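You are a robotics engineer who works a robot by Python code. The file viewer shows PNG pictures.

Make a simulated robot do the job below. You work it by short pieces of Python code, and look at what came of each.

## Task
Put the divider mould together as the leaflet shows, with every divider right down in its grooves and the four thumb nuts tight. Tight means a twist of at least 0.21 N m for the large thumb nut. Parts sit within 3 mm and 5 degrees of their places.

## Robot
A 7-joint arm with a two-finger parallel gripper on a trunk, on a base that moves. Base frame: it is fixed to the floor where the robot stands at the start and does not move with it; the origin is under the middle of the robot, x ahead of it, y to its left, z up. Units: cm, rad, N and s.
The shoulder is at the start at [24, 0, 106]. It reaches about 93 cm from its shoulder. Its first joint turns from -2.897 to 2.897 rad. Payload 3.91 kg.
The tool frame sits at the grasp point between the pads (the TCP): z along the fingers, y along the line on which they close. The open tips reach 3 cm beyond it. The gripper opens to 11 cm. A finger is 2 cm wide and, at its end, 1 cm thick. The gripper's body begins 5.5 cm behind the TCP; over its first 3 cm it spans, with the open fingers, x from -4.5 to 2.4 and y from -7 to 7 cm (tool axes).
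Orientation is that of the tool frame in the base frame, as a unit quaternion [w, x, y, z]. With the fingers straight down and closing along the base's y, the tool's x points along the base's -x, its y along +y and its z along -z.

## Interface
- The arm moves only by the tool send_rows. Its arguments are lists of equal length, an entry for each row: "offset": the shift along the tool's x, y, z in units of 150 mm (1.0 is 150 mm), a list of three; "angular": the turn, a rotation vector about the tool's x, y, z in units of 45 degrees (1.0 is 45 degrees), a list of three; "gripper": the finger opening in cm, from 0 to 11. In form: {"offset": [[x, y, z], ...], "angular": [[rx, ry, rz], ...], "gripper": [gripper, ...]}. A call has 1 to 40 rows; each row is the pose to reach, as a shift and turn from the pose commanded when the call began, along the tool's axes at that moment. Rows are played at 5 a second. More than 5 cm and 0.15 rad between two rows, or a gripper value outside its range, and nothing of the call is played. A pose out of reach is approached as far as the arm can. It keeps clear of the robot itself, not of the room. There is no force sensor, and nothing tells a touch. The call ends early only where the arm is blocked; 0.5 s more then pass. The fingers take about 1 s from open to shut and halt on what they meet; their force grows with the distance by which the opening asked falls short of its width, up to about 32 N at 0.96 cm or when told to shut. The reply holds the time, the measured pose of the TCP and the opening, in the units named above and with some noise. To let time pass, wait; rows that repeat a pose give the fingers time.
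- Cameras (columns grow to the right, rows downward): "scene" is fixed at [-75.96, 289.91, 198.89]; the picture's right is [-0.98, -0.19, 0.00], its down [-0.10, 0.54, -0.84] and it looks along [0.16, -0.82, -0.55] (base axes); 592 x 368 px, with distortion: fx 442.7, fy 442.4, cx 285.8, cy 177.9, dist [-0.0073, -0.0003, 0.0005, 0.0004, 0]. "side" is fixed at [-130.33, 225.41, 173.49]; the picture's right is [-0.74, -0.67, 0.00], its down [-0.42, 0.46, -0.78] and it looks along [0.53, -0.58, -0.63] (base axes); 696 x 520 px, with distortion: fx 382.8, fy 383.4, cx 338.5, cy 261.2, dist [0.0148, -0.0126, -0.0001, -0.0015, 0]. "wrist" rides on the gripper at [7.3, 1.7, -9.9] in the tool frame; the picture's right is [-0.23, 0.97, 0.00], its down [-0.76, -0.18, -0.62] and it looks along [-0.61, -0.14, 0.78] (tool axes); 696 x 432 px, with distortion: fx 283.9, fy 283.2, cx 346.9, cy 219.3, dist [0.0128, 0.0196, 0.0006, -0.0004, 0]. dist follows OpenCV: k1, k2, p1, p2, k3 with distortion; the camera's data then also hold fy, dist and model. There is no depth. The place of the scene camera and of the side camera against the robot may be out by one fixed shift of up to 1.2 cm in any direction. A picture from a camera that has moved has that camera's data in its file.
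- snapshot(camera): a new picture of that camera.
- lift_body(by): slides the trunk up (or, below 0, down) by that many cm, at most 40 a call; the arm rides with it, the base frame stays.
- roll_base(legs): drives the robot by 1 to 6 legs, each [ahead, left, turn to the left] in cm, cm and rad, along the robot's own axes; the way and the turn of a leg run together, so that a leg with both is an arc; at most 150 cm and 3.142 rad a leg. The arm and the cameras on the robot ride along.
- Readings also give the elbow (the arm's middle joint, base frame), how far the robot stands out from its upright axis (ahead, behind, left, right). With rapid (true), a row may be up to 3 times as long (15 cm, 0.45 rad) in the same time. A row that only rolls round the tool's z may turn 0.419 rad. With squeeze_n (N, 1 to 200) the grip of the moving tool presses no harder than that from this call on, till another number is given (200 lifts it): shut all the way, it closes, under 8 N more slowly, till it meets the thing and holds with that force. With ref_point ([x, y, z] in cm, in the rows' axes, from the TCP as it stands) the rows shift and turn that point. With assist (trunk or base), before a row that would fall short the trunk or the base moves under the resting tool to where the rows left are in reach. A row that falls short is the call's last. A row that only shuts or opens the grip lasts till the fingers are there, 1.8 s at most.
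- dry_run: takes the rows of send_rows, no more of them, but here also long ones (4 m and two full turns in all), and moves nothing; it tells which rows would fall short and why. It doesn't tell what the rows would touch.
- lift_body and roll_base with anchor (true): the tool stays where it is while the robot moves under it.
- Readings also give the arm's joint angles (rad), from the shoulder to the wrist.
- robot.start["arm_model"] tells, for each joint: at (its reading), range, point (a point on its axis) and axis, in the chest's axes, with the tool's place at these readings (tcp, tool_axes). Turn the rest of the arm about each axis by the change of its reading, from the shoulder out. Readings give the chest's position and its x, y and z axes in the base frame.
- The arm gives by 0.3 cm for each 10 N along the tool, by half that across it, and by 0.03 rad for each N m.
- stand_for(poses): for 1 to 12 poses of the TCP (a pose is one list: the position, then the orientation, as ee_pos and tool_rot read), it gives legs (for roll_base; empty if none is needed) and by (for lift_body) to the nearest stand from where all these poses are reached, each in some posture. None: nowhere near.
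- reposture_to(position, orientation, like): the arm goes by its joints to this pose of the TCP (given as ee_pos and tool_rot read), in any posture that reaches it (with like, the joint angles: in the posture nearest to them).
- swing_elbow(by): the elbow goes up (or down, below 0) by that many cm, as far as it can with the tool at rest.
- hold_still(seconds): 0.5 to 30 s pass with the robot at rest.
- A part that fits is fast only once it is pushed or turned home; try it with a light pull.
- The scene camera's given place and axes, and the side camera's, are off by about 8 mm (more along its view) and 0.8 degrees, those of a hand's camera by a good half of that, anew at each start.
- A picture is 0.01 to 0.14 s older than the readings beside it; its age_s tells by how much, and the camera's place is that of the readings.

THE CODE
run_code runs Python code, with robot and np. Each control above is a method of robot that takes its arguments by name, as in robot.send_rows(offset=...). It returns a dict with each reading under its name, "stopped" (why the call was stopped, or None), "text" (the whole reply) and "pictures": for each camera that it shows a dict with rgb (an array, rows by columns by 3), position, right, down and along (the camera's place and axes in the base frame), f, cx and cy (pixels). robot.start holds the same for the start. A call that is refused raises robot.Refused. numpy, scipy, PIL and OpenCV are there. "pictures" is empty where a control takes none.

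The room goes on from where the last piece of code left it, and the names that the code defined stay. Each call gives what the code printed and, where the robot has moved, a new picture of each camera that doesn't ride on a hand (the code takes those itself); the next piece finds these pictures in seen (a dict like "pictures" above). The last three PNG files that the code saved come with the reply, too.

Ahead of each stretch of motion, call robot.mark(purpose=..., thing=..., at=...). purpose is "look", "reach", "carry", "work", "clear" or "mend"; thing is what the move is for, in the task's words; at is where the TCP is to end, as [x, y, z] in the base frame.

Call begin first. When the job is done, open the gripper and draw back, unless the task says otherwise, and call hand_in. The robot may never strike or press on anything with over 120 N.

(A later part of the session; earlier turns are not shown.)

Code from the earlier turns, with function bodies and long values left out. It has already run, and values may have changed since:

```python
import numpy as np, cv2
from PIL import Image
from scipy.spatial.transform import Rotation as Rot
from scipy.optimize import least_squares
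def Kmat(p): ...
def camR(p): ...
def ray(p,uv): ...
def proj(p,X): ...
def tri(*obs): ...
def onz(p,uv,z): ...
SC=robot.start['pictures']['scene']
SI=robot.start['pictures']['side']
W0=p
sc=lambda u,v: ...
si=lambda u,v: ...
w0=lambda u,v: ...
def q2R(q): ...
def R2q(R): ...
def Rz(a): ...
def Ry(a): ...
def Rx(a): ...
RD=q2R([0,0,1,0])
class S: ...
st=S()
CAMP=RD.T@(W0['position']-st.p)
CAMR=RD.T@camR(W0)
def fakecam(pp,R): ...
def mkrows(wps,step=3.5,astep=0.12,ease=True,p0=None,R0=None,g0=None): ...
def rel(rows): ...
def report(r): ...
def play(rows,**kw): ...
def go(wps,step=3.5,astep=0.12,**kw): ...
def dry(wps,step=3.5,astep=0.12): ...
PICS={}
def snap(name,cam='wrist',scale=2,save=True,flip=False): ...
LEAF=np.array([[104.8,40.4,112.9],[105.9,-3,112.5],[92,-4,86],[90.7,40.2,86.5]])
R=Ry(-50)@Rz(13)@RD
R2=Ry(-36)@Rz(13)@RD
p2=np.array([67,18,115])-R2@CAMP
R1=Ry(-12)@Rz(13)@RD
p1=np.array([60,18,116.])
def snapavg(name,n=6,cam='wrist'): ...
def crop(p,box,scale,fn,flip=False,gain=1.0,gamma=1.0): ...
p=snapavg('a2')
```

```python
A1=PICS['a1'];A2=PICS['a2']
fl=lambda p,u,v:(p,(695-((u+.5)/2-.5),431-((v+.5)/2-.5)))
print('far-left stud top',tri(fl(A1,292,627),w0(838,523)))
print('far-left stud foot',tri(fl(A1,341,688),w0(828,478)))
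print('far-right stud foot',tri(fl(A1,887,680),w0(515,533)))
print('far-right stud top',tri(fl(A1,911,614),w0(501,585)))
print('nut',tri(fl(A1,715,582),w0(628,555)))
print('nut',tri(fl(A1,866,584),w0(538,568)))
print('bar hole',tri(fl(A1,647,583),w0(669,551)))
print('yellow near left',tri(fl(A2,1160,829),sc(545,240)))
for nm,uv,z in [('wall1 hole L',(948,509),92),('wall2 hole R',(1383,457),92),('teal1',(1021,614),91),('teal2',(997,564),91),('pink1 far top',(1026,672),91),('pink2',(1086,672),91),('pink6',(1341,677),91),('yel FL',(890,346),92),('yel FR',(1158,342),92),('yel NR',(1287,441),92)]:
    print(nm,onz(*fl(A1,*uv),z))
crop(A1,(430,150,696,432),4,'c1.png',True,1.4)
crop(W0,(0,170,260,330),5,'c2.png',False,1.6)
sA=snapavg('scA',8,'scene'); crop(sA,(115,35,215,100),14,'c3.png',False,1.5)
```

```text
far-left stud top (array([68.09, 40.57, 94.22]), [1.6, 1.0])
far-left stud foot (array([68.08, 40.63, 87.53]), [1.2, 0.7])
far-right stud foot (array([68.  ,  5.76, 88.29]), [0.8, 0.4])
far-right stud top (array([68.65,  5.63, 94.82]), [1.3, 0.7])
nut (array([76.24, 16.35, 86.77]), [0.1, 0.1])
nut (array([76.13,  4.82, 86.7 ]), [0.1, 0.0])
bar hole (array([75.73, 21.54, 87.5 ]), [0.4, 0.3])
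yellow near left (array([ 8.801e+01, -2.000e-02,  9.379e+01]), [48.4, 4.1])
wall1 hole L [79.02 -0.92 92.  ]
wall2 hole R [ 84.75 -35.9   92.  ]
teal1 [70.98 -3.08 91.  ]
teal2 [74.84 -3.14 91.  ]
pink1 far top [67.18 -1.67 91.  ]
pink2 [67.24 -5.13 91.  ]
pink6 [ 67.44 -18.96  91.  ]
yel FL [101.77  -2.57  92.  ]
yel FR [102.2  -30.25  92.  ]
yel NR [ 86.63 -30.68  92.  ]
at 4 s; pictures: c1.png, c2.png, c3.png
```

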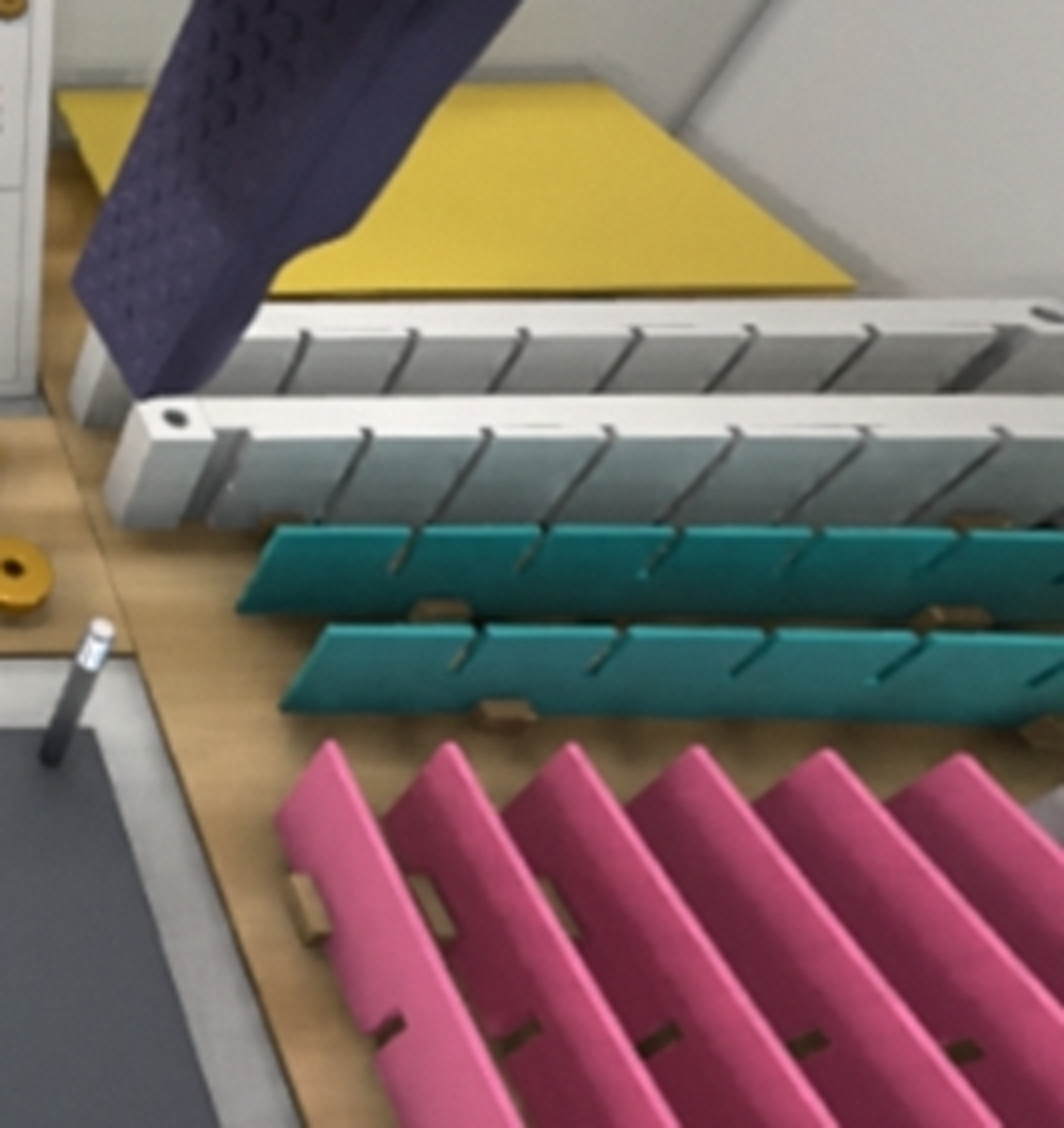

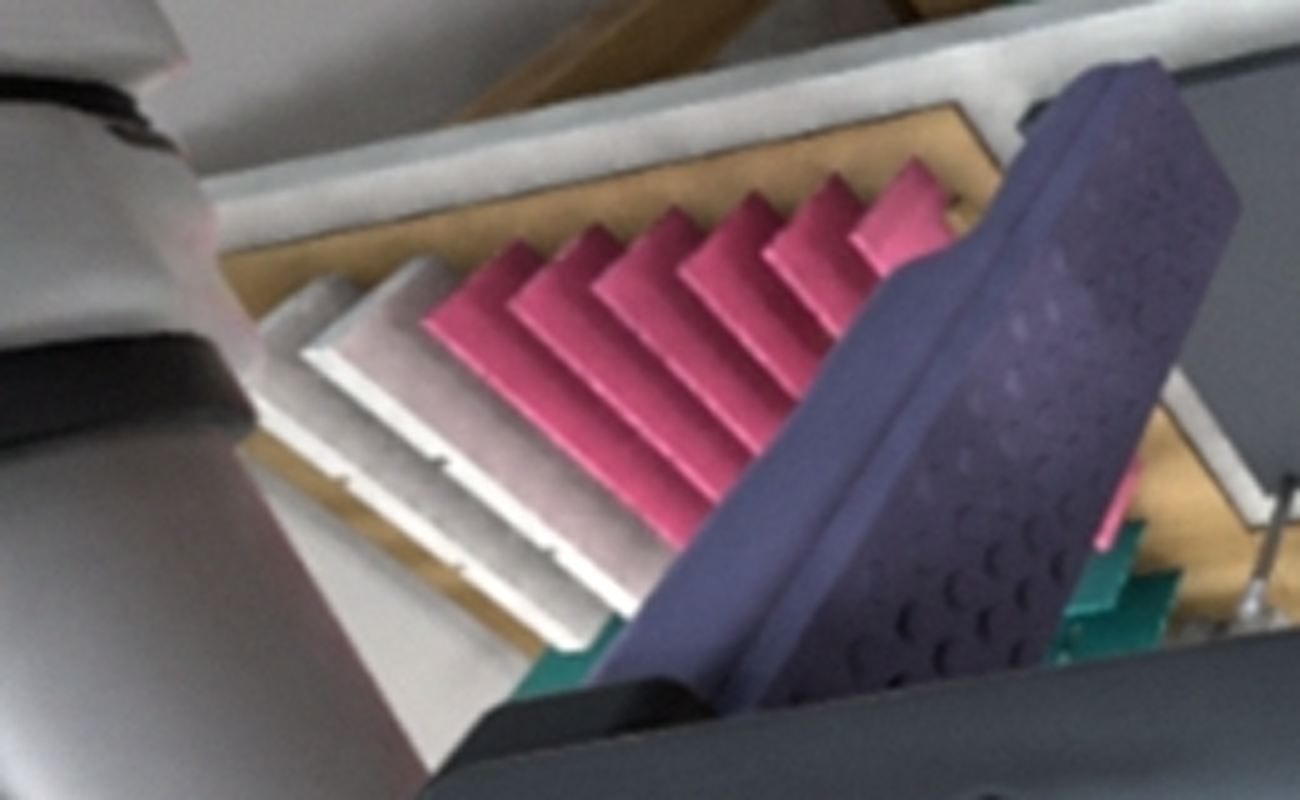

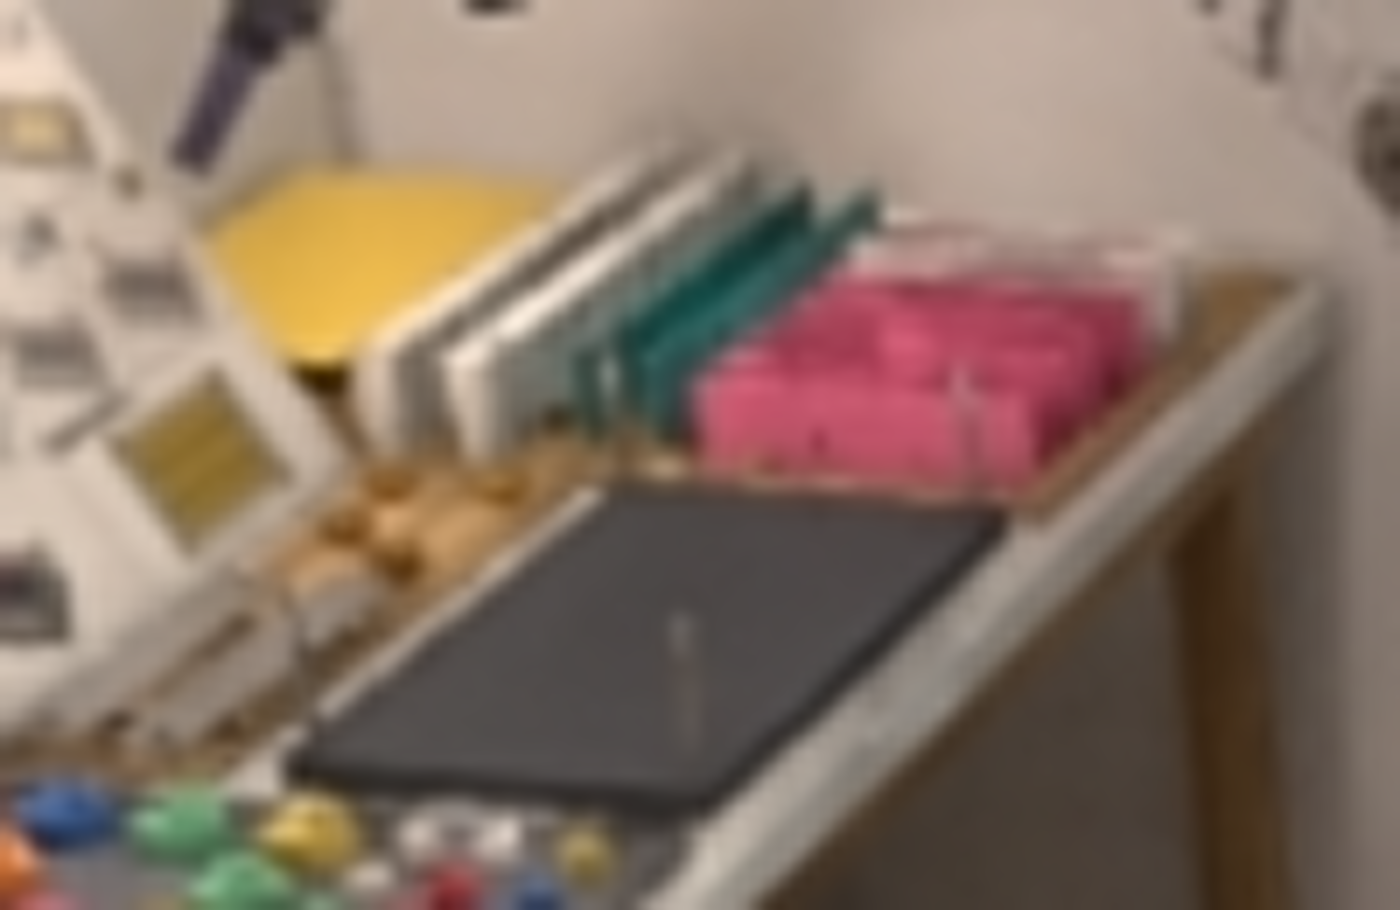

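```python
print('skirting floor',onz(*w0(268,8),0),onz(*w0(385,205),0))
print('scene floor/wall',onz(SC,(212,149),0),onz(SC,(300,161),0),onz(SC,(470,178),0))
print('sill',tri((SC,(434,49)),(SI,(663,128))))
print('table right edge',onz(*w0(45,435),86),onz(*w0(75,410),86),onz(*w0(400,343),86),onz(*w0(1392,112),86))
print('back wall/table',onz(*fl(A2,1040,606),86),onz(*fl(A2,1380,610),86),onz(*fl(A2,20,680),86))
AM=robot.start['arm_model']
def fk(q,chest=None,full=False):
    chest=np.array(st.last['chest position'] if chest is None else chest,float)
    R=np.eye(3);t=np.zeros(3);pts=[];axs=[]
    for i in range(7):
        a=np.array(AM['axis'][i],float);a/=np.linalg.norm(a);pt=np.array(AM['point'][i],float)
        pts.append(R@pt+t+chest);axs.append(R@a)
        Ri=Rot.from_rotvec(a*(q[i]-AM['at'][i])).as_matrix()
        t=t+R@(pt-Ri@pt);R=R@Ri
    P=R@np.array(AM['tcp'])+t+chest; RR=R@np.array(AM['tool_axes']).T
    return (P,RR,np.array(pts),np.array(axs)) if full else (P,RR)
P,RR,pts,axs=fk(st.last['joint angles'],full=True)
print(P,st.last['ee_pos'],np.degrees(Rot.from_matrix(RR@q2R(st.last['tool_rot']).T).as_rotvec()));print(pts.round(1))
def ikpath(rows,q0=None,chest=None):
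    q=np.array(st.last['joint angles'] if q0 is None else q0,float);out=[]
    for r in rows:
        for it in range(30):
            P,RR,pts,axs=fk(q,chest,True)
            e=np.r_[(r[0]-P)/30,Rot.from_matrix(r[1]@RR.T).as_rotvec()]
            if np.linalg.norm(e)<1e-4:break
            J=np.vstack([np.cross(axs,P-pts).T/30,axs.T])
            q=q+J.T@np.linalg.solve(J@J.T+1e-4*np.eye(6),e)
        out.append((q.copy(),pts[3].copy()))
    return out
for yaw in (-90,90):
    o=ikpath(mkrows([([80,-18,108],Rz(yaw)@RD,6)]))
    print(yaw,o[-1][0].round(2),o[-1][1].round(1))
    dry([([80,-18,108],Rz(yaw)@RD,6)])
```

```text
skirting floor [ 13.5  -39.99   0.  ] [ 47.89 -39.26   0.  ]
scene floor/wall [ 56.33 -42.46   0.  ] [-25.79 -36.65   0.  ] [-167.03  -36.38    0.  ]
sill (array([-121.19,  -44.19,  100.73]), [0.8, 1.3])
table right edge [ 46.45 -33.66  86.  ] [ 44.53 -28.5   86.  ] [44.5   4.73 86.  ] [44.36 79.75 86.  ]
back wall/table [111.22 -12.39  86.  ] [111.69 -40.32  86.  ] [103.49  65.94  86.  ]
[ 79.01063646  18.00608434 111.40479863] [78.92, 18.0, 111.43] [0.00750368 0.02311638 0.10474234]
[[ 24.    0.  116. ]
 [ 24.    0.  106. ]
 [ 32.8  -5.3 109.3]
 [ 54.8 -14.6 118.2]
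 [ 60.8  -4.9 122.2]
 [ 67.   18.  128. ]
 [ 71.1  18.  122.3]]
-90 [ 0.92  1.76 -1.2   1.23 -1.51  1.98 -1.22] [ 47.8 -26.  114. ]
every row is in reach
90 [ 0.93  1.78 -1.23  1.23 -1.48  1.96 -4.36] [ 47.6 -26.  114.5]
would fall short: row 6, 7, 8, 9, 10, 11, 12, 13 (row 6: joint 7 at its end (1 is at the shoulder); short by 2.4 cm and 0.105 rad; another posture of the arm reaches the last pose; with assist the robot looks for a place from which the rows are in reach)
at 4 s; pictures: scene, side
```

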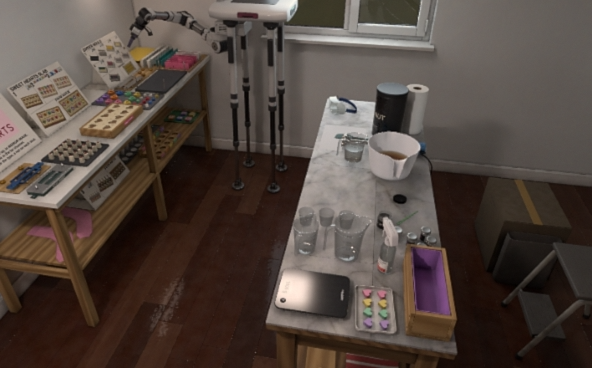

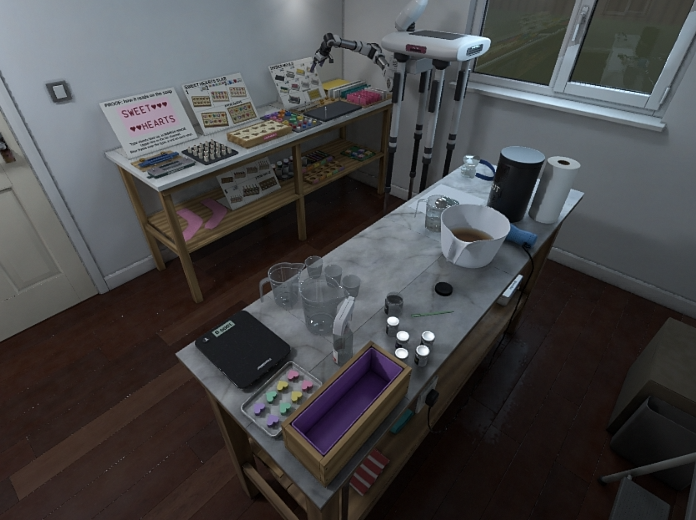

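```python
print('feet',[onz(SC,uv,2) for uv in [(238,186),(273,187),(249,163),(281,166)]])
# how well does the min-norm model predict the controller?
rows=mkrows([(p1,R1,11),(p2,R2,11)],p0=np.array(robot.start['ee_pos']),R0=RD,g0=11)
o=ikpath(rows,robot.start['joint angles']); print(o[-1][0].round(2),o[-1][1].round(1),st.last['joint angles'],st.last['elbow'])
for ch in ([14,0,106],[16,12,106],[16,12,113],[18,15,113]):
    print('chest',ch)
    q=st.last['joint angles'];pp,RR=st.p,st.R
    o=ikpath([(pp,RR,0)],q,ch); q=o[-1][0]
    for nm,t,yaw in [('w1',[79,-18,105],-90),('far',[68,23,100],-90),('w2',[85,-18,105],-90),('near',[49,23,100],-270),('end',[58,-27,92],-180),('endL',[58,38,92],0-360),('pink',[58,-19,92],-180),('nutNL',[49,40,95],-180),('nutNR',[49,5,95],-180)]:
        rows=mkrows([(t,Rz(-90)@RD,0)],p0=pp,R0=RR,g0=0);o=ikpath(rows,q,ch);q=o[-1][0];pp,RR=rows[-1][:2]
        print('  ',nm,q.round(2),o[-1][1].round(1))
```

```text
feet [array([15.55, 13.6 ,  2.  ]), array([-11.87,   9.75,   2.  ]), array([ 16.  , -21.87,   2.  ]), array([-11.84, -22.25,   2.  ])]
[ 0.4   1.59 -1.    1.75 -2.1   1.92 -2.27] [ 58.3 -11.1 108.5] [0.541, 1.885, -1.251, 1.751, -1.796, 1.618, -2.149] [54.77, -14.44, 118.2]
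chest [14, 0, 106]
   w1 [ 0.97  1.71 -1.22  1.33 -1.52  1.95 -1.18] [ 46.8 -27.5 112.1]
   far [ 0.4   1.7  -1.31  1.74 -1.4   1.81 -0.19] [ 58.1 -10.6 111.5]
   w2 [ 0.79  1.75 -1.28  1.   -1.57  1.91 -1.33] [ 51.2 -22.6 113.5]
   near [ 0.44  1.8  -1.23  2.27 -1.18  1.68  0.31] [ 56.9 -11.9 115.2]
   end [ 1.63  1.36 -1.26  2.03 -1.62  1.94 -1.21] [ 25.3 -35.6  99.6]
   endL [ 0.03  1.55 -1.39  1.76 -1.56  1.76  0.16] [ 60.1   2.5 105.8]
   pink [ 1.54  1.35 -1.26  2.18 -1.58  1.95 -0.96] [ 28.5 -35.3  99.3]
   nutNL [-0.07  1.65 -1.38  1.88 -1.44  1.73  0.4 ] [ 59.5   5.9 109.5]
   nutNR [ 1.01  1.44 -1.15  2.57 -1.28  1.91  0.01] [ 45.8 -28.7 102.7]
chest [16, 12, 106]
   w1 [ 1.09  1.72 -1.24  1.17 -1.56  1.94 -1.47] [ 45.2 -17.9 112.6]
   far [ 0.73  1.68 -1.26  1.97 -1.34  1.81 -0.29] [ 54.8  -9.3 111.1]
   w2 [ 0.88  1.77 -1.3   0.81 -1.61  1.9  -1.62] [ 51.1 -12.8 114. ]
   near [ 0.88  1.79 -1.09  2.5  -1.06  1.67  0.13] [ 50.7 -12.7 115.3]
   end [ 1.71  1.37 -1.23  1.78 -1.71  1.94 -1.57] [ 24.3 -23.6  99.9]
   endL [ 0.35  1.49 -1.34  2.11 -1.52  1.81  0.19] [ 61.    3.  103.9]
   pink [ 1.69  1.33 -1.23  1.99 -1.66  1.98 -1.33] [ 24.9 -23.4  98.5]
   nutNL [ 0.24  1.64 -1.32  2.25 -1.36  1.72  0.46] [ 61.6   6.7 109.4]
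   nutNR [ 1.44  1.28 -1.07  2.61 -1.28  2.07 -0.4 ] [ 33.6 -22.3  97.4]
chest [16, 12, 113]
   w1 [ 1.13  1.61 -1.28  1.27 -1.62  1.86 -1.44] [ 44.3 -19.1 115.5]
   far [ 0.74  1.53 -1.34  2.03 -1.51  1.79 -0.28] [ 54.9  -9.7 112.3]
   w2 [ 0.93  1.65 -1.32  0.94 -1.65  1.82 -1.56] [ 50.  -14.8 116.8]
   near [ 0.83  1.57 -1.27  2.58 -1.32  1.72  0.2 ] [ 52.7 -12.4 114.1]
   end [ 1.77  1.36 -1.41  1.79 -1.74  1.77 -1.58] [ 22.6 -23.3 106. ]
   endL [ 0.36  1.3  -1.43  2.12 -1.73  1.83  0.15] [ 59.8   2.9 103.8]
   pink [ 1.76  1.33 -1.43  2.01 -1.73  1.8  -1.36] [ 22.9 -23.1 104.8]
   nutNL [ 0.23  1.37 -1.4   2.28 -1.61  1.83  0.46] [ 61.3   7.2 106.5]
   nutNR [ 1.57  1.23 -1.37  2.66 -1.56  1.96 -0.52] [ 29.5 -22.2 101.7]
chest [18, 15, 113]
   w1 [ 1.2   1.61 -1.29  1.28 -1.61  1.86 -1.49] [ 44.2 -17.2 115.5]
   far [ 0.84  1.53 -1.34  2.12 -1.48  1.79 -0.29] [ 54.5  -9.6 112.4]
   w2 [ 1.    1.65 -1.32  0.97 -1.65  1.82 -1.6 ] [ 50.2 -13.3 116.8]
   near [ 0.96  1.59 -1.24  2.67 -1.27  1.7   0.16] [ 51.3 -12.6 114.7]
   end [ 1.81  1.36 -1.4   1.75 -1.75  1.77 -1.67] [ 23.1 -20.1 106. ]
   endL [ 0.45  1.27 -1.44  2.24 -1.73  1.86  0.18] [ 60.7   3.3 102.8]
   pink [ 1.82  1.32 -1.42  1.98 -1.74  1.81 -1.45] [ 22.7 -19.8 104.6]
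   nutNL [ 0.3   1.36 -1.4   2.4  -1.59  1.84  0.51] [ 62.8   7.9 106.1]
   nutNR [ 1.72  1.2  -1.36  2.68 -1.56  2.   -0.65] [ 26.4 -18.9 100.6]
at 4 s; pictures: none, as the robot has not moved
```

```python
robot.mark(purpose='reach',thing='first long wall',at=[79,-18,91])
go([([76,14,112],Rz(-50)@RD,11)],astep=0.14)
p=snapavg('b1'); crop(p,(0,0,696,320),2,'c1.png',False,1.3)
go([([78,-4,109],Rz(-90)@RD,11)],astep=0.14)
p=snapavg('b2'); crop(p,(0,0,696,320),2,'c2.png',False,1.3)
print(p['all'])
```

```text
t 6.5 pos [76.15, 13.99, 111.89] err [ 0.15 -0.01 -0.11] rot err deg [-0.1   0.05 -0.16] gap 10.98 q [0.478, 1.918, -1.272, 1.375, -1.269, 1.918, -1.264] elbow [55.24, -12.32, 119.24] chest z 106.01  
t 8.3 pos [77.96, -4.0, 108.81] err [-0.04  0.   -0.19] rot err deg [ 0.24  0.08 -0.16] gap 10.98 q [0.838, 1.873, -1.3, 1.438, -1.292, 1.864, -0.885] elbow [49.3, -23.21, 117.71] chest z 106.01  
[{'position': array([ 79.57,   3.21, 118.71]), 'right': array([ 0.9734, -0.229 , -0.0011]), 'down': array([-0.1788, -0.7632,  0.6209]), 'along': array([-0.143 , -0.6042, -0.7839])}, {'position': array([ 79.57,   3.21, 118.71]), 'right': array([ 0.9734, -0.229 , -0.0011]), 'down': array([-0.1788, -0.7632,  0.6209]), 'along': array([-0.143 , -0.6042, -0.7839])}, {'position': array([ 79.57,   3.21, 118.71]), 'right': array([ 0.9734, -0.229 , -0.0011]), 'down': array([-0.1788, -0.7632,  0.6209]), 'along': array([-0.143 , -0.6042, -0.7839])}, {'position': array([ 79.57,   3.21, 118.71]), 'right': array([ 0.9734, -0.229 , -0.0011]), 'down': array([-0.1788, -0.7632,  0.6209]), 'along': array([-0.143 , -0.6042, -0.7839])}, {'position': array([ 79.57,   3.21, 118.71]), 'right': array([ 0.9734, -0.229 , -0.0011]), 'down': array([-0.1788, -0.7632,  0.6209]), 'along': array([-0.143 ,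 -0.6042, -0.7839])}, {'position': array([ 79.57,   3.21, 118.71]), 'right': array([ 0.9734, -0.229 , -0.0011]), 'down': array([-0.1788, -0.7632,  0.6209]), 'along': array([-0.143 , -0.6042, -0.7839])}]
at 8 s; pictures: scene, side, c1.png, c2.png
```

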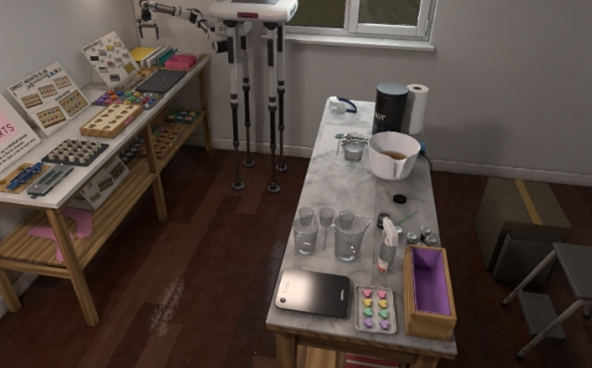

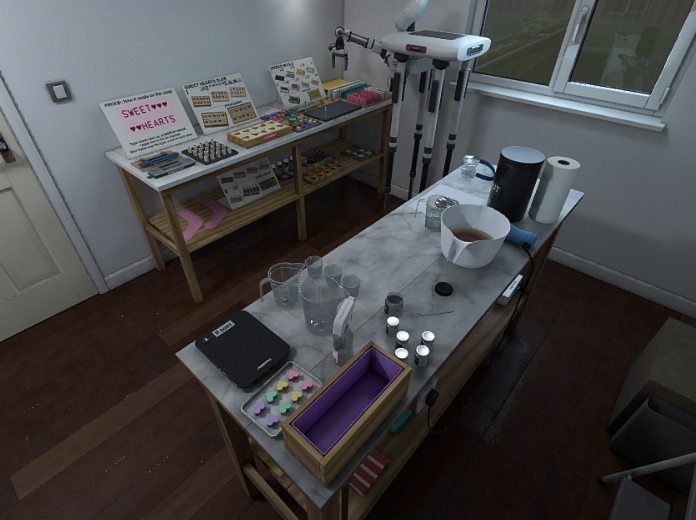

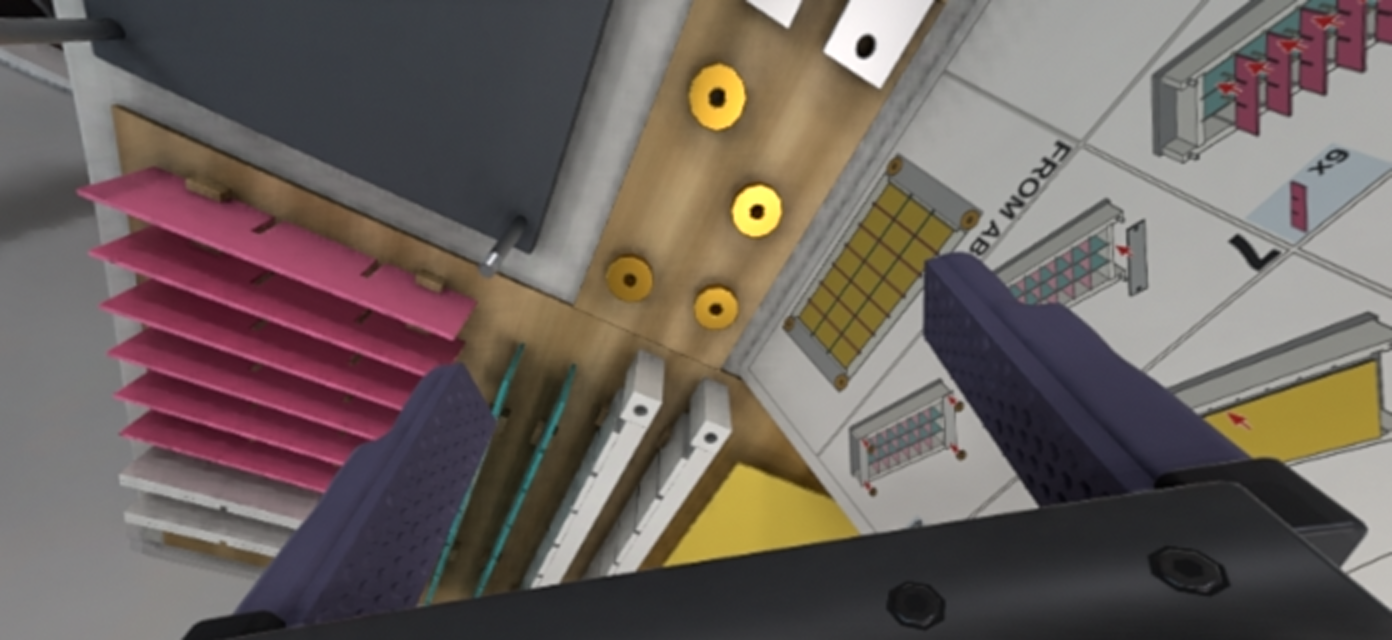

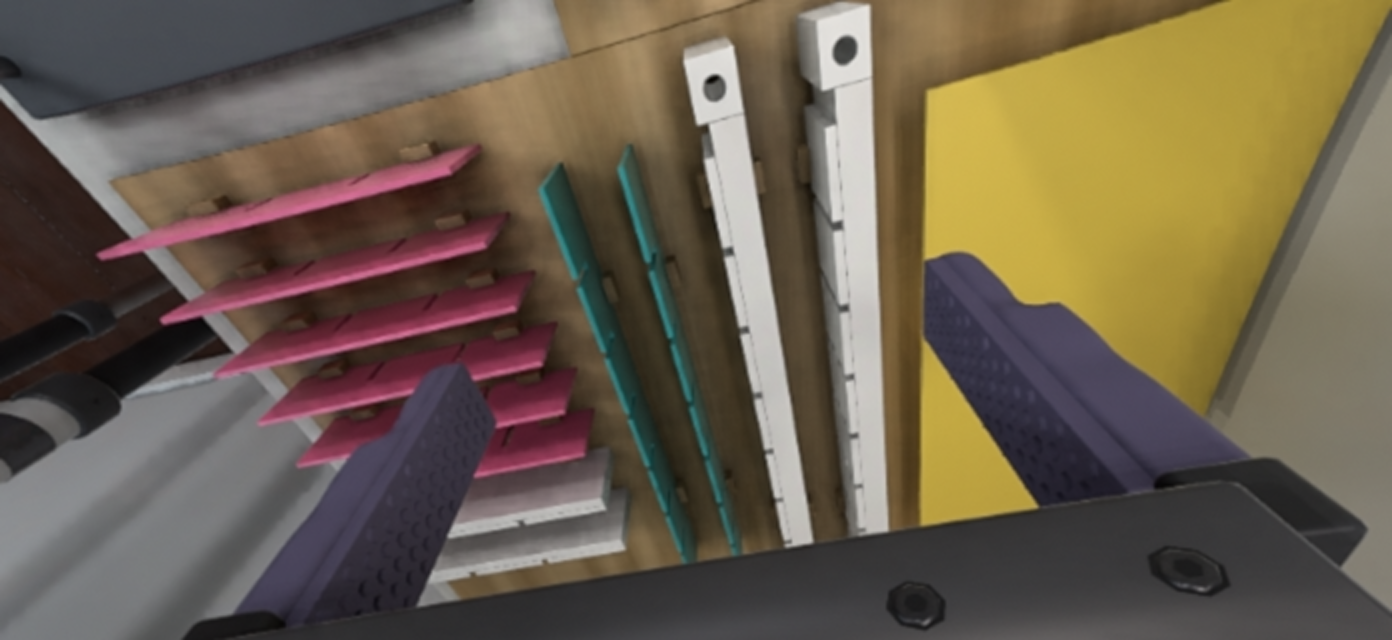

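```python
from PIL import ImageDraw
def tiles(items,fn,half=14,scale=8,cols=6,gain=1.3,gamma=0.8,marks=True):
    ims=[]
    for it in items:
        p,uv,lab=it[:3]
        a=p.get('rgbf',p['rgb']).astype(np.float32)
        n=2*half*scale
        M=np.array([[1/scale,0,uv[0]-(n/2-.5)/scale],[0,1/scale,uv[1]-(n/2-.5)/scale]])
        t=cv2.warpAffine(a,M,(n,n),flags=cv2.INTER_CUBIC|cv2.WARP_INVERSE_MAP)
        t=(np.clip(t*gain/255,0,1)**gamma*255).astype(np.uint8)
        im=Image.fromarray(t);d=ImageDraw.Draw(im);c=n/2-.5
        if marks:
            for s in(-1,1):
                d.line([(c+s*5,c),(c+s*14,c)],fill=(0,255,0));d.line([(c,c+s*5),(c,c+s*14)],fill=(0,255,0))
        d.text((3,3),lab,fill=(0,255,255));ims.append(im)
    rows=(len(ims)+cols-1)//cols;W=ims[0].width+2
    o=Image.new('RGB',(cols*W,rows*W))
    for i,im in enumerate(ims):o.paste(im,((i%cols)*W,(i//cols)*W))
    o.save(fn)
PICS['w0']=W0
h=lambda u,v:np.array([(u+.5)/2-.5,(v+.5)/2-.5])
hf=lambda u,v:np.array([695,431])-h(u,v)
OBS={
'b1':dict(N1=h(717,97),N2=h(757,211),N3=h(630,280),N4=h(716,309),w1L=h(640,410),w2L=h(710,437),bar2R=h(866,46),p1n=h(78,191),p2n=h(89,253),p3n=h(101,307),p4n=h(107,352),p5n=h(116,395),p1f=h(457,338),board=h(114,105),seam=h(575,303),baseFR=h(533,249),linNL=h(737,464),sFR=h(488,268)),
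'b2':dict(w1L=h(714,87),w2L=h(845,49),p1n=h(99,256),p2n=h(160,321),p3n=h(215,375),p4n=h(259,422),p5n=h(298,465),p1f=h(448,172),board=h(110,181),seam=h(568,56),linNL=h(927,90)),
'a1':dict(N1=hf(715,582),N2=hf(763,532),N3=hf(866,584),N4=hf(841,524),bar1R=hf(647,583),bar2R=hf(651,525),w1L=hf(948,509),seam=hf(929,627),p1f=hf(1026,672),baseFR=hf(906,664),sFR=hf(911,614),sFL=hf(291,626)),
'a2':dict(linNL=hf(1160,829)),
'w0':dict(N1=h(628,555),N3=h(538,568),bar1R=h(669,551),p1n=np.array([170,217.4]),p2n=np.array([153,220.2]),p3n=np.array([135.6,223.8]),p4n=np.array([118.2,227.3]),p5n=np.array([101.6,230.8]),board=np.array([191,190]),sFL=h(838,523),baseFR=h(508,538)),
}
tiles([(PICS[k],uv,k+' '+n) for k in('b1','b2') for n,uv in OBS[k].items()],'c1.png')
tiles([(PICS[k],uv,k+' '+n) for k in('a1','a2','w0') for n,uv in OBS[k].items()],'c2.png')
crop(PICS['b2'],(170,110,560,290),4,'c3.png',False,2.0,0.8)
```

```text
at 8 s; pictures: c1.png, c2.png, c3.png
```

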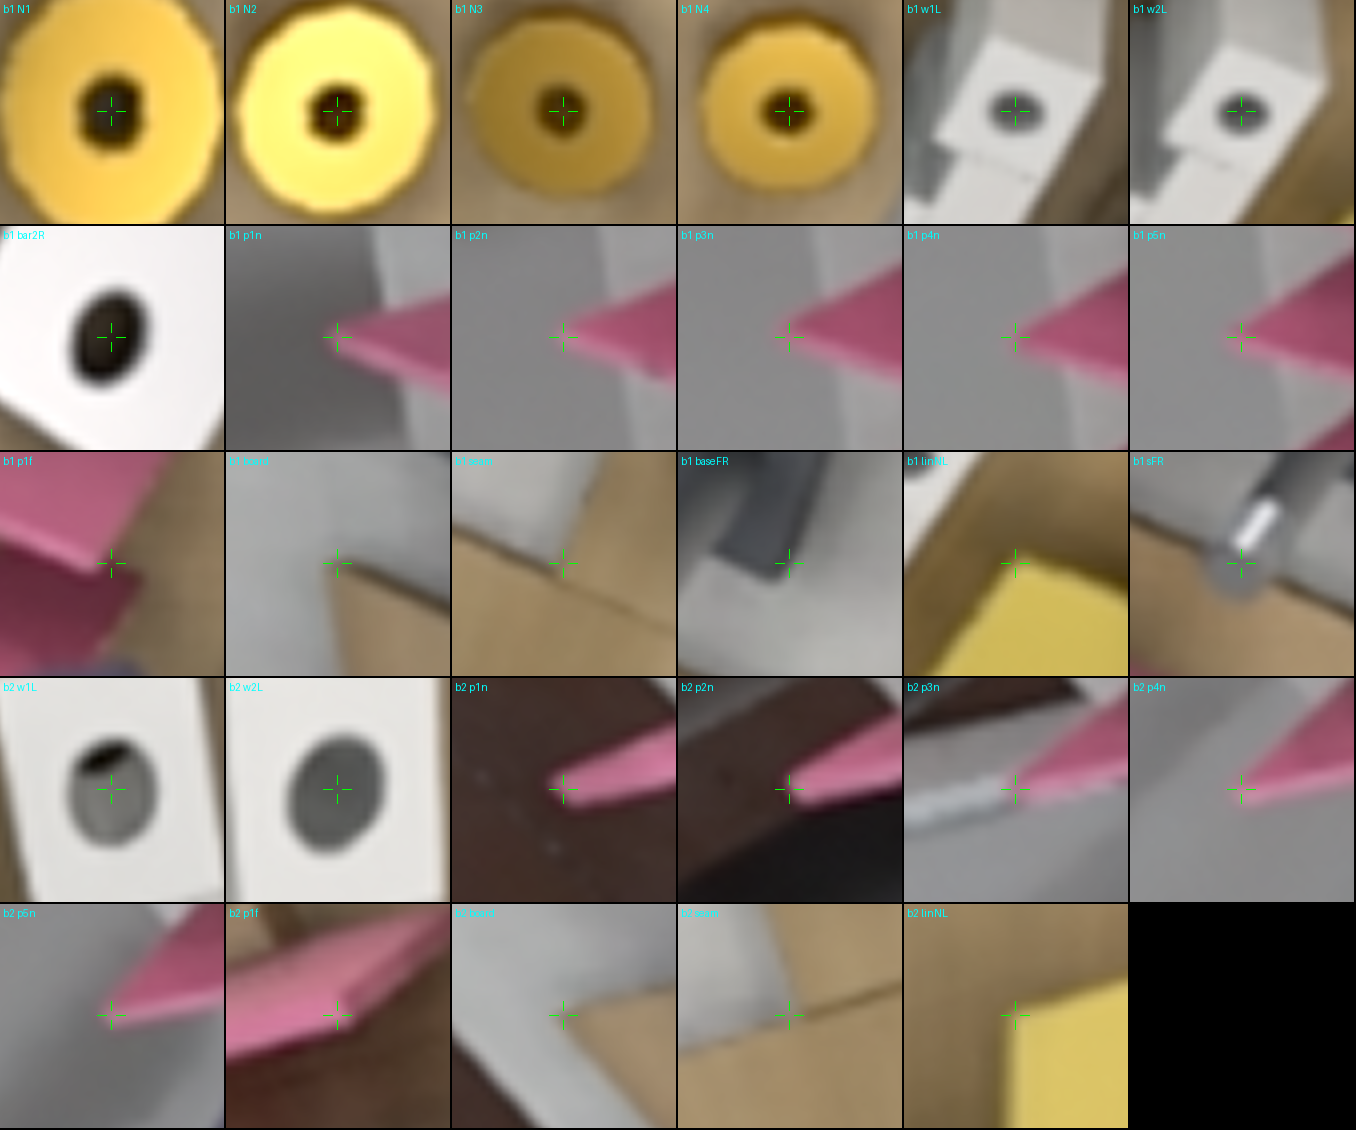

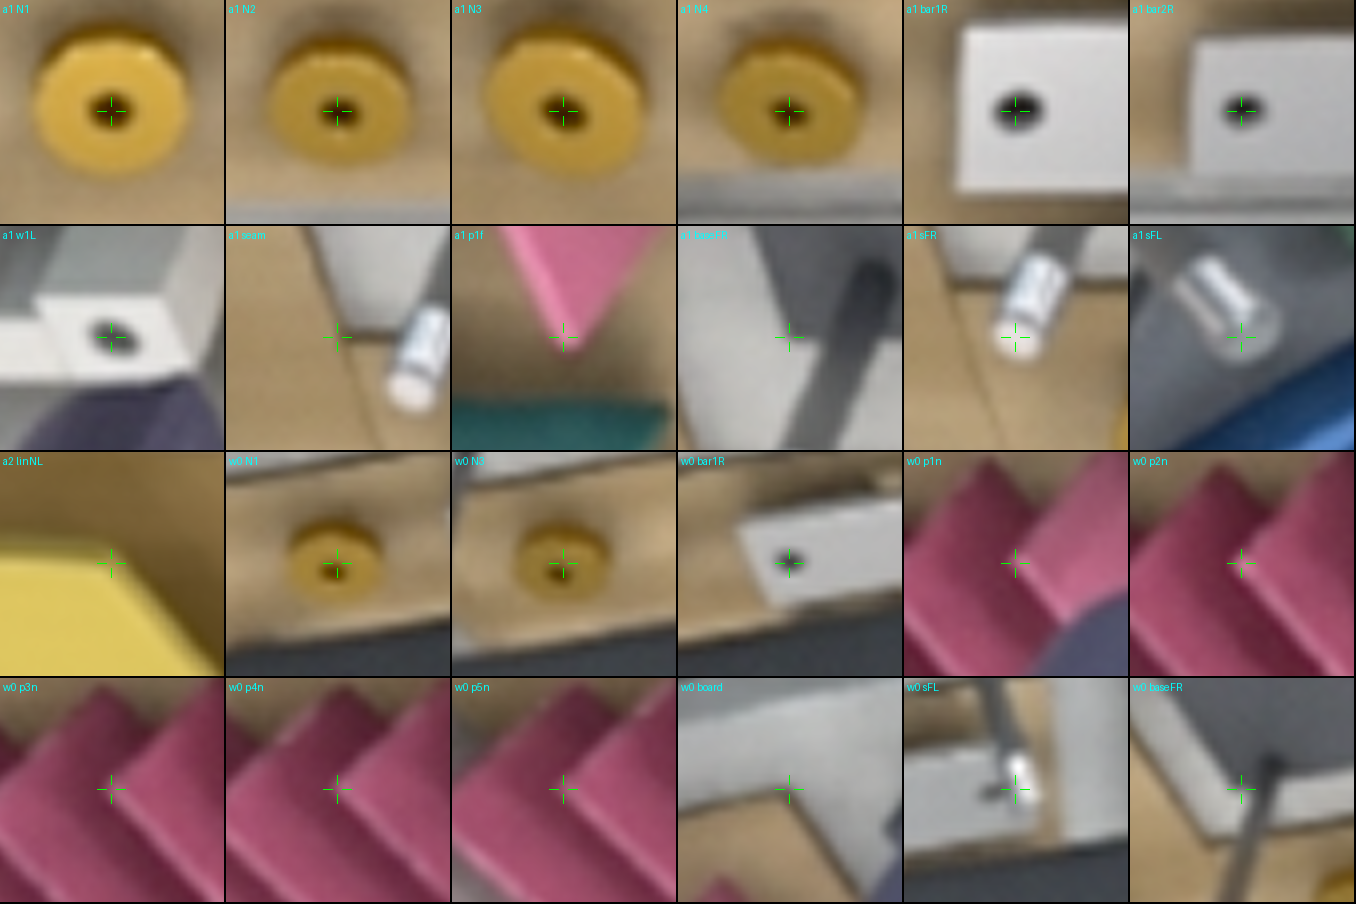

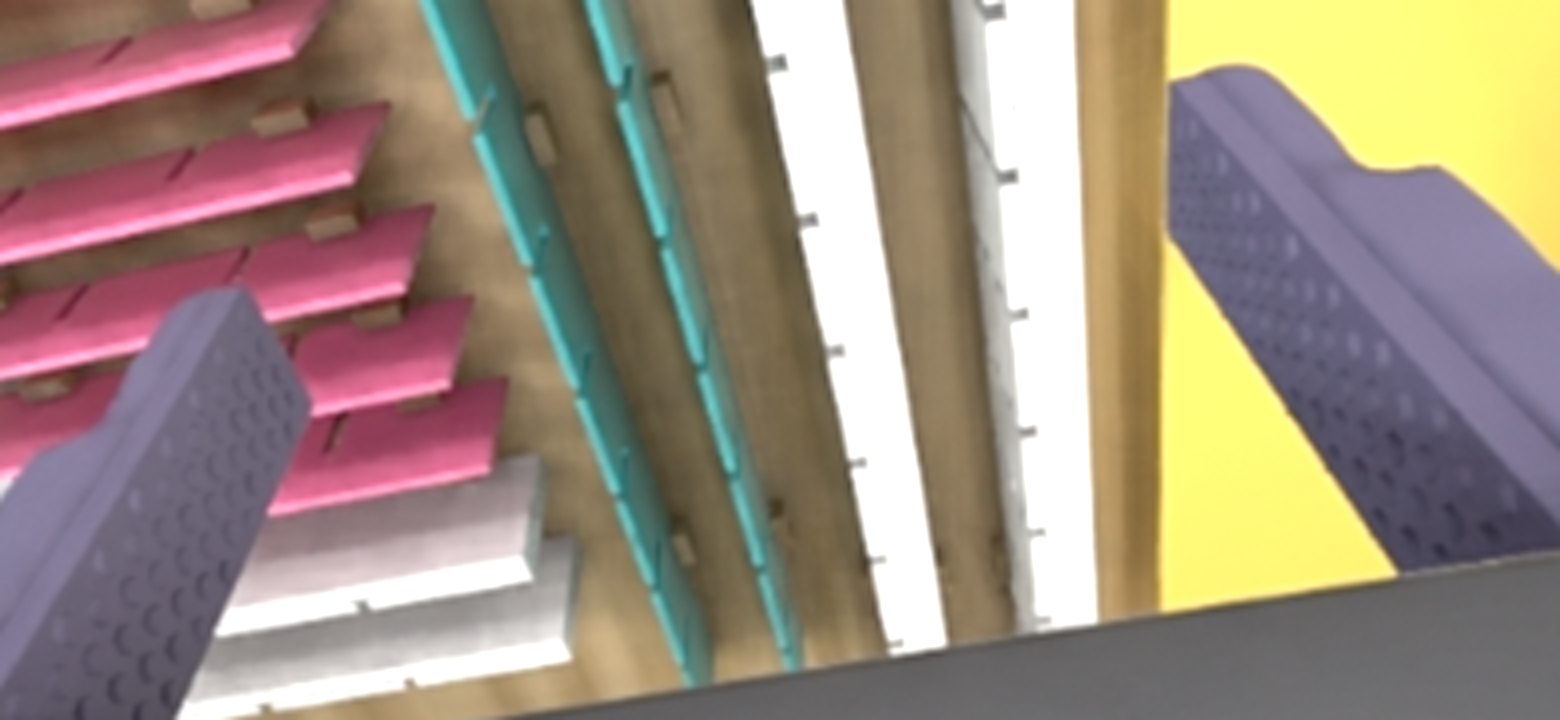

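```python
adj={('b1','N1'):(0,.3),('b1','N2'):(0,.3),('b1','N3'):(-.2,0),('b1','N4'):(0,.1),('b1','w1L'):(0,.1),('b1','w2L'):(.1,.3),('b1','bar2R'):(-.3,.1),('b1','p1n'):(-.3,.3),('b1','p2n'):(0,0),('b1','p3n'):(-.4,-.3),('b1','p4n'):(.3,.8),('b1','p5n'):(-.7,.2),('b1','p1f'):(-2,.3),('b1','board'):(-1,.1),('b1','seam'):(-.3,1.5),('b1','linNL'):(.4,-.8),('b1','sFR'):(-.2,.7),
('b2','w1L'):(.1,.3),('b2','w2L'):(-.2,.5),('b2','p1n'):(-.5,.6),('b2','p2n'):(.7,.4),('b2','p3n'):(0,.3),('b2','p4n'):(-.4,1),('b2','p5n'):(-.4,.6),('b2','p1f'):(1,0),('b2','board'):(-.6,.2),('b2','seam'):(1,.4),('b2','linNL'):(-.3,.1),
('a1','N2'):(.2,.2),('a1','N3'):(0,.4),('a1','N4'):(0,.3),('a1','bar1R'):(.3,0),('a1','bar2R'):(.2,0),('a1','w1L'):(.3,0),('a1','seam'):(1.3,0),('a1','p1f'):(.6,1.4),('a1','baseFR'):(.3,.3),('a1','sFR'):(.3,.4),('a1','sFL'):(.6,-.6),
('w0','N1'):(-.4,.9),('w0','N3'):(-.3,1.1),('w0','bar1R'):(0,-.2),('w0','p1n'):(.5,0),('w0','p2n'):(0,.3),('w0','p3n'):(.5,0),('w0','p4n'):(1,0),('w0','board'):(-.5,0),('w0','sFL'):(1,1.2)}
for (k,n),d in adj.items(): OBS[k][n]=OBS[k][n]+np.array(d)
del OBS['b1']['baseFR']
CAMP=np.array([7.3,1.7,-9.9])
Rs=[q2R(PICS[k]['meas'][1]).T@camR(PICS[k]) for k in('a1','a2','b1','b2')]+[RD.T@camR(W0)]
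for k,R in zip(('a1','a2','b1','b2'),Rs):
    print(k,(q2R(PICS[k]['meas'][1]).T@(PICS[k]['position']-PICS[k]['meas'][0])).round(2),np.degrees(Rot.from_matrix(R@CAMR.T).as_rotvec()).round(2))
CAMR=Rot.from_matrix(Rs).mean().as_matrix()
def gray(p): return cv2.cvtColor(p.get('rgbf',p['rgb']).astype(np.float32),cv2.COLOR_RGB2GRAY)
# gripper mask (open fingers)
GM=np.zeros((432,696),np.uint8)
cv2.fillPoly(GM,[np.array([(0,432),(0,415),(88,312),(118,300),(172,222),(212,178),(235,178),(252,205),(250,222),(213,296),(510,248),(457,170),(458,125),(486,122),(515,147),(537,148),(626,226),(645,225),(688,262),(696,300),(696,432)])],1)
def planeview(p,O,ex,ey,nx,ny,res):
    gx,gy=np.meshgrid(np.arange(nx)*res,np.arange(ny)*res)
    X=O+gx[...,None]*ex+gy[...,None]*ey
    uv=proj(p,X.reshape(-1,3)).reshape(ny,nx,2).astype(np.float32)
    Xc=(X-p['position'])@camR(p)
    im=cv2.remap(gray(p),uv[...,0],uv[...,1],cv2.INTER_CUBIC)
    m=cv2.remap(1-GM,uv[...,0],uv[...,1],cv2.INTER_NEAREST,borderValue=0)*(Xc[...,2]>0)*(np.abs(Xc[...,:2]).max(-1)<1.5*Xc[...,2])
    return im,m,uv
print(tri(fl(A1,640,398),fl(A2,600,713)),tri(fl(A1,870,395),fl(A2,1013,714)),tri(fl(A1,411,399),fl(A2,176,727)),tri(fl(A1,757,293),fl(A2,798,531)))
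```

```text
a1 [  7.32   1.67 -10.05] [-0.14  0.04 -0.09]
a2 [ 7.26  1.65 -9.9 ] [-0.12  0.02  0.03]
b1 [  7.42   1.77 -10.13] [-0.13 -0.03 -0.04]
b2 [ 7.26  1.58 -9.87] [-0.14 -0.09  0.04]
(array([89.95, 22.65, 94.12]), [0.2, 0.4]) (array([89.48,  2.96, 94.65]), [0.7, 1.2]) (array([90.24, 42.73, 93.72]), [0.6, 1.1]) (array([ 93.81,  12.7 , 102.01]), [0.9, 1.4])
at 8 s; pictures: none, as the robot has not moved
```

```python
def planematch(keys,O,ex,ey,nx,ny,res,tag,win=12,srch=10,minncc=0.8,nmax=150,pics=None):
    pics=PICS if pics is None else pics
    V={k:planeview(pics[k],O,ex,ey,nx,ny,res) for k in keys}; out={k:{} for k in keys}; cnt=0
    done=np.zeros((ny,nx),np.uint8)
    for ri,ref in enumerate(keys[:-1]):
        im,m,uv=V[ref]; me=cv2.erode(m.astype(np.uint8),np.ones((2*win+3,2*win+3),np.uint8),borderValue=0)*(1-done)
        g=cv2.GaussianBlur(im,(0,0),1.2)
        c=cv2.goodFeaturesToTrack(g,nmax,0.03,win,mask=me,blockSize=7)
        if c is None: continue
        for x,y in c.reshape(-1,2).astype(int):
            T=g[y-win:y+win+1,x-win:x+win+1]; found={}
            for k in keys[ri+1:]:
                im2,m2,uv2=V[k]; w=win+srch
                if y-w<0 or x-w<0 or y+w>=ny or x+w>=nx or m2[y-win-3:y+win+4,x-win-3:x+win+4].min()==0: continue
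                r=cv2.matchTemplate(cv2.GaussianBlur(im2[y-w:y+w+1,x-w:x+w+1],(0,0),1.0),T,cv2.TM_CCOEFF_NORMED)
                j,i=np.unravel_index(r.argmax(),r.shape)
                if r[j,i]<minncc or min(i,j)==0 or max(i,j)==2*srch: continue
                gx=(r[j,i+1]-r[j,i-1])/2;gy=(r[j+1,i]-r[j-1,i])/2
                H=np.array([[r[j,i+1]+r[j,i-1]-2*r[j,i],(r[j+1,i+1]+r[j-1,i-1]-r[j+1,i-1]-r[j-1,i+1])/4],[0,r[j+1,i]+r[j-1,i]-2*r[j,i]]]);H[1,0]=H[0,1]
                ev=np.linalg.eigvalsh(-H)
                if ev[0]<0.12*ev[1]: continue
                d=-np.linalg.solve(H,[gx,gy])
                found[k]=proj(pics[k],O+(x+i-srch+d[0])*res*ex+(y+j-srch+d[1])*res*ey)[0]
            if found:
                n=f'{tag}{cnt}';cnt+=1;out[ref][n]=uv[y,x].astype(float);cv2.circle(done,(int(x),int(y)),win//2,1,-1)
                for k in found: out[k][n]=found[k]
    return out,V
ey=np.array([-0.51,0,-1]);ey/=np.linalg.norm(ey)
O=np.array([90,44,94.1])-ey*21
mm,V=planematch(['a2','b1','a1'],O,np.array([0,-1.,0]),ey,520,370,0.085,'L')
print({k:len(v) for k,v in mm.items()})
Image.fromarray(np.vstack([(V[k][0]*V[k][1]*1.4).clip(0,255) for k in V]).astype(np.uint8)).save('c1.png')
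AUTO={k:dict(v) for k,v in mm.items()}
def toolpose(p):
    R=camR(p)@CAMR.T; return np.array(p['position'])-R@CAMP,R
def fproj(Xc):
    x=Xc[:,0]/Xc[:,2];y=Xc[:,1]/Xc[:,2];k1,k2,p1_,p2_,k3=W0['dist'];r2=x*x+y*y;f=1+k1*r2+k2*r2*r2
    return np.c_[W0['f']*(x*f+2*p1_*x*y+p2_*(r2+2*x*x))+W0['cx'],W0['fy']*(y*f+p1_*(r2+2*y*y)+2*p2_*x*y)+W0['cy']]
rv=lambda v:Rot.from_rotvec(v).as_matrix()
def truecam(k,he,dp):
    P,R=toolpose(PICS[k]); P=P+dp[:3];R=rv(dp[3:])@R
    return P+R@(CAMP+he[:3]),R@rv(he[3:])@CAMR
def BA(obs,sp=0.1,sr=0.12,px=0.4):
    keys=list(obs);names=sorted({n for k in keys for n in obs[k] if sum(n in obs[j] for j in keys)>1})
    X0=np.array([tri(*[(PICS[k],obs[k][n]) for k in keys if n in obs[k]])[0] for n in names]);ix={n:i for i,n in enumerate(names)}
    I={k:np.array([ix[n] for n in obs[k] if n in ix]) for k in keys};U={k:np.array([obs[k][n] for n in obs[k] if n in ix]) for k in keys}
    nk=len(keys)
    def f(v):
        he=v[:6];D=v[6:6+6*nk].reshape(nk,6);X=v[6+6*nk:].reshape(-1,3);r=[he[:3]/.4,he[3:]/np.radians(.5),(D[:,:3]/sp).ravel(),(D[:,3:]/np.radians(sr)).ravel()]
        for j,k in enumerate(keys):
            C,R=truecam(k,he,D[j]);e=(fproj((X[I[k]]-C)@R)-U[k])/px;e=e/np.sqrt(np.sqrt(1+(e**2).sum(1,keepdims=True)/2));r.append(e.ravel())
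        return np.concatenate(r)
    s=least_squares(f,np.r_[np.zeros(6+6*nk),X0.ravel()],x_scale='jac');v=s.x
    cov=np.linalg.inv(s.jac.T@s.jac);sd=np.sqrt(np.diag(cov))
    print('he',v[:3].round(3),np.degrees(v[3:6]).round(3),'sd',sd[:3].round(3),np.degrees(sd[3:6]).round(3))
    D=v[6:6+6*nk].reshape(nk,6);X=v[6+6*nk:].reshape(-1,3)
    for j,k in enumerate(keys):
        C,R=truecam(k,v[:6],D[j]);e=np.linalg.norm(fproj((X[I[k]]-C)@R)-U[k],axis=1)
        print(k,D[j,:3].round(2),np.degrees(D[j,3:]).round(2),'n',len(e),'med px',np.median(e).round(2),'max',e.max().round(2))
    return v[:6],dict(zip(keys,D)),dict(zip(names,X))
ALL={k:{**OBS.get(k,{}),**AUTO.get(k,{})} for k in OBS}
HE,DP,PT=BA(ALL)
for n in PT:
    if n[0]!='L':print(n,PT[n].round(2))
```

```text
{'a2': 88, 'b1': 54, 'a1': 112}
he [-0.463  0.304  0.245] [-0.006 -0.246  0.006] sd [0.118 0.188 0.288] [0.178 0.132 0.154]
b1 [-0.05 -0.05 -0.01] [-0.06  0.09  0.07] n 71 med px 0.11 max 11.64
b2 [ 0.07  0.02 -0.01] [-0.02 -0.02 -0.06] n 11 med px 0.11 max 0.49
a1 [ 0.01  0.02 -0.07] [ 0.01  0.02 -0.06] n 124 med px 0.12 max 6.9
a2 [-0.02 -0.01  0.12] [-0.02 -0.08  0.04] n 89 med px 0.06 max 6.72
w0 [-0.02  0.02 -0.02] [ 0.1   0.05 -0.01] n 11 med px 0.21 max 0.74
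N1 [76.43 16.85 87.23]
N2 [81.29 12.83 87.19]
N3 [76.21  5.56 87.34]
N4 [82.08  6.26 87.26]
bar1R [76.17 21.99 87.5 ]
bar2R [81.99 22.07 87.25]
baseFR [70.09  4.34 87.19]
board [48.31  1.29 85.97]
linNL [88.81 -3.1  89.8 ]
p1f [67.81 -1.15 90.96]
p1n [50.05 -1.12 91.22]
p2n [50.02 -4.55 91.2 ]
p3n [50.06 -7.96 91.15]
p4n [ 50.08 -11.34  91.22]
p5n [ 50.07 -14.79  91.21]
sFL [68.6  41.02 94.43]
sFR [69.14  6.05 94.59]
seam [73.6   1.42 85.73]
w1L [79.98 -0.65 91.39]
w2L [85.21 -0.64 91.32]
at 8 s; pictures: c1.png
```

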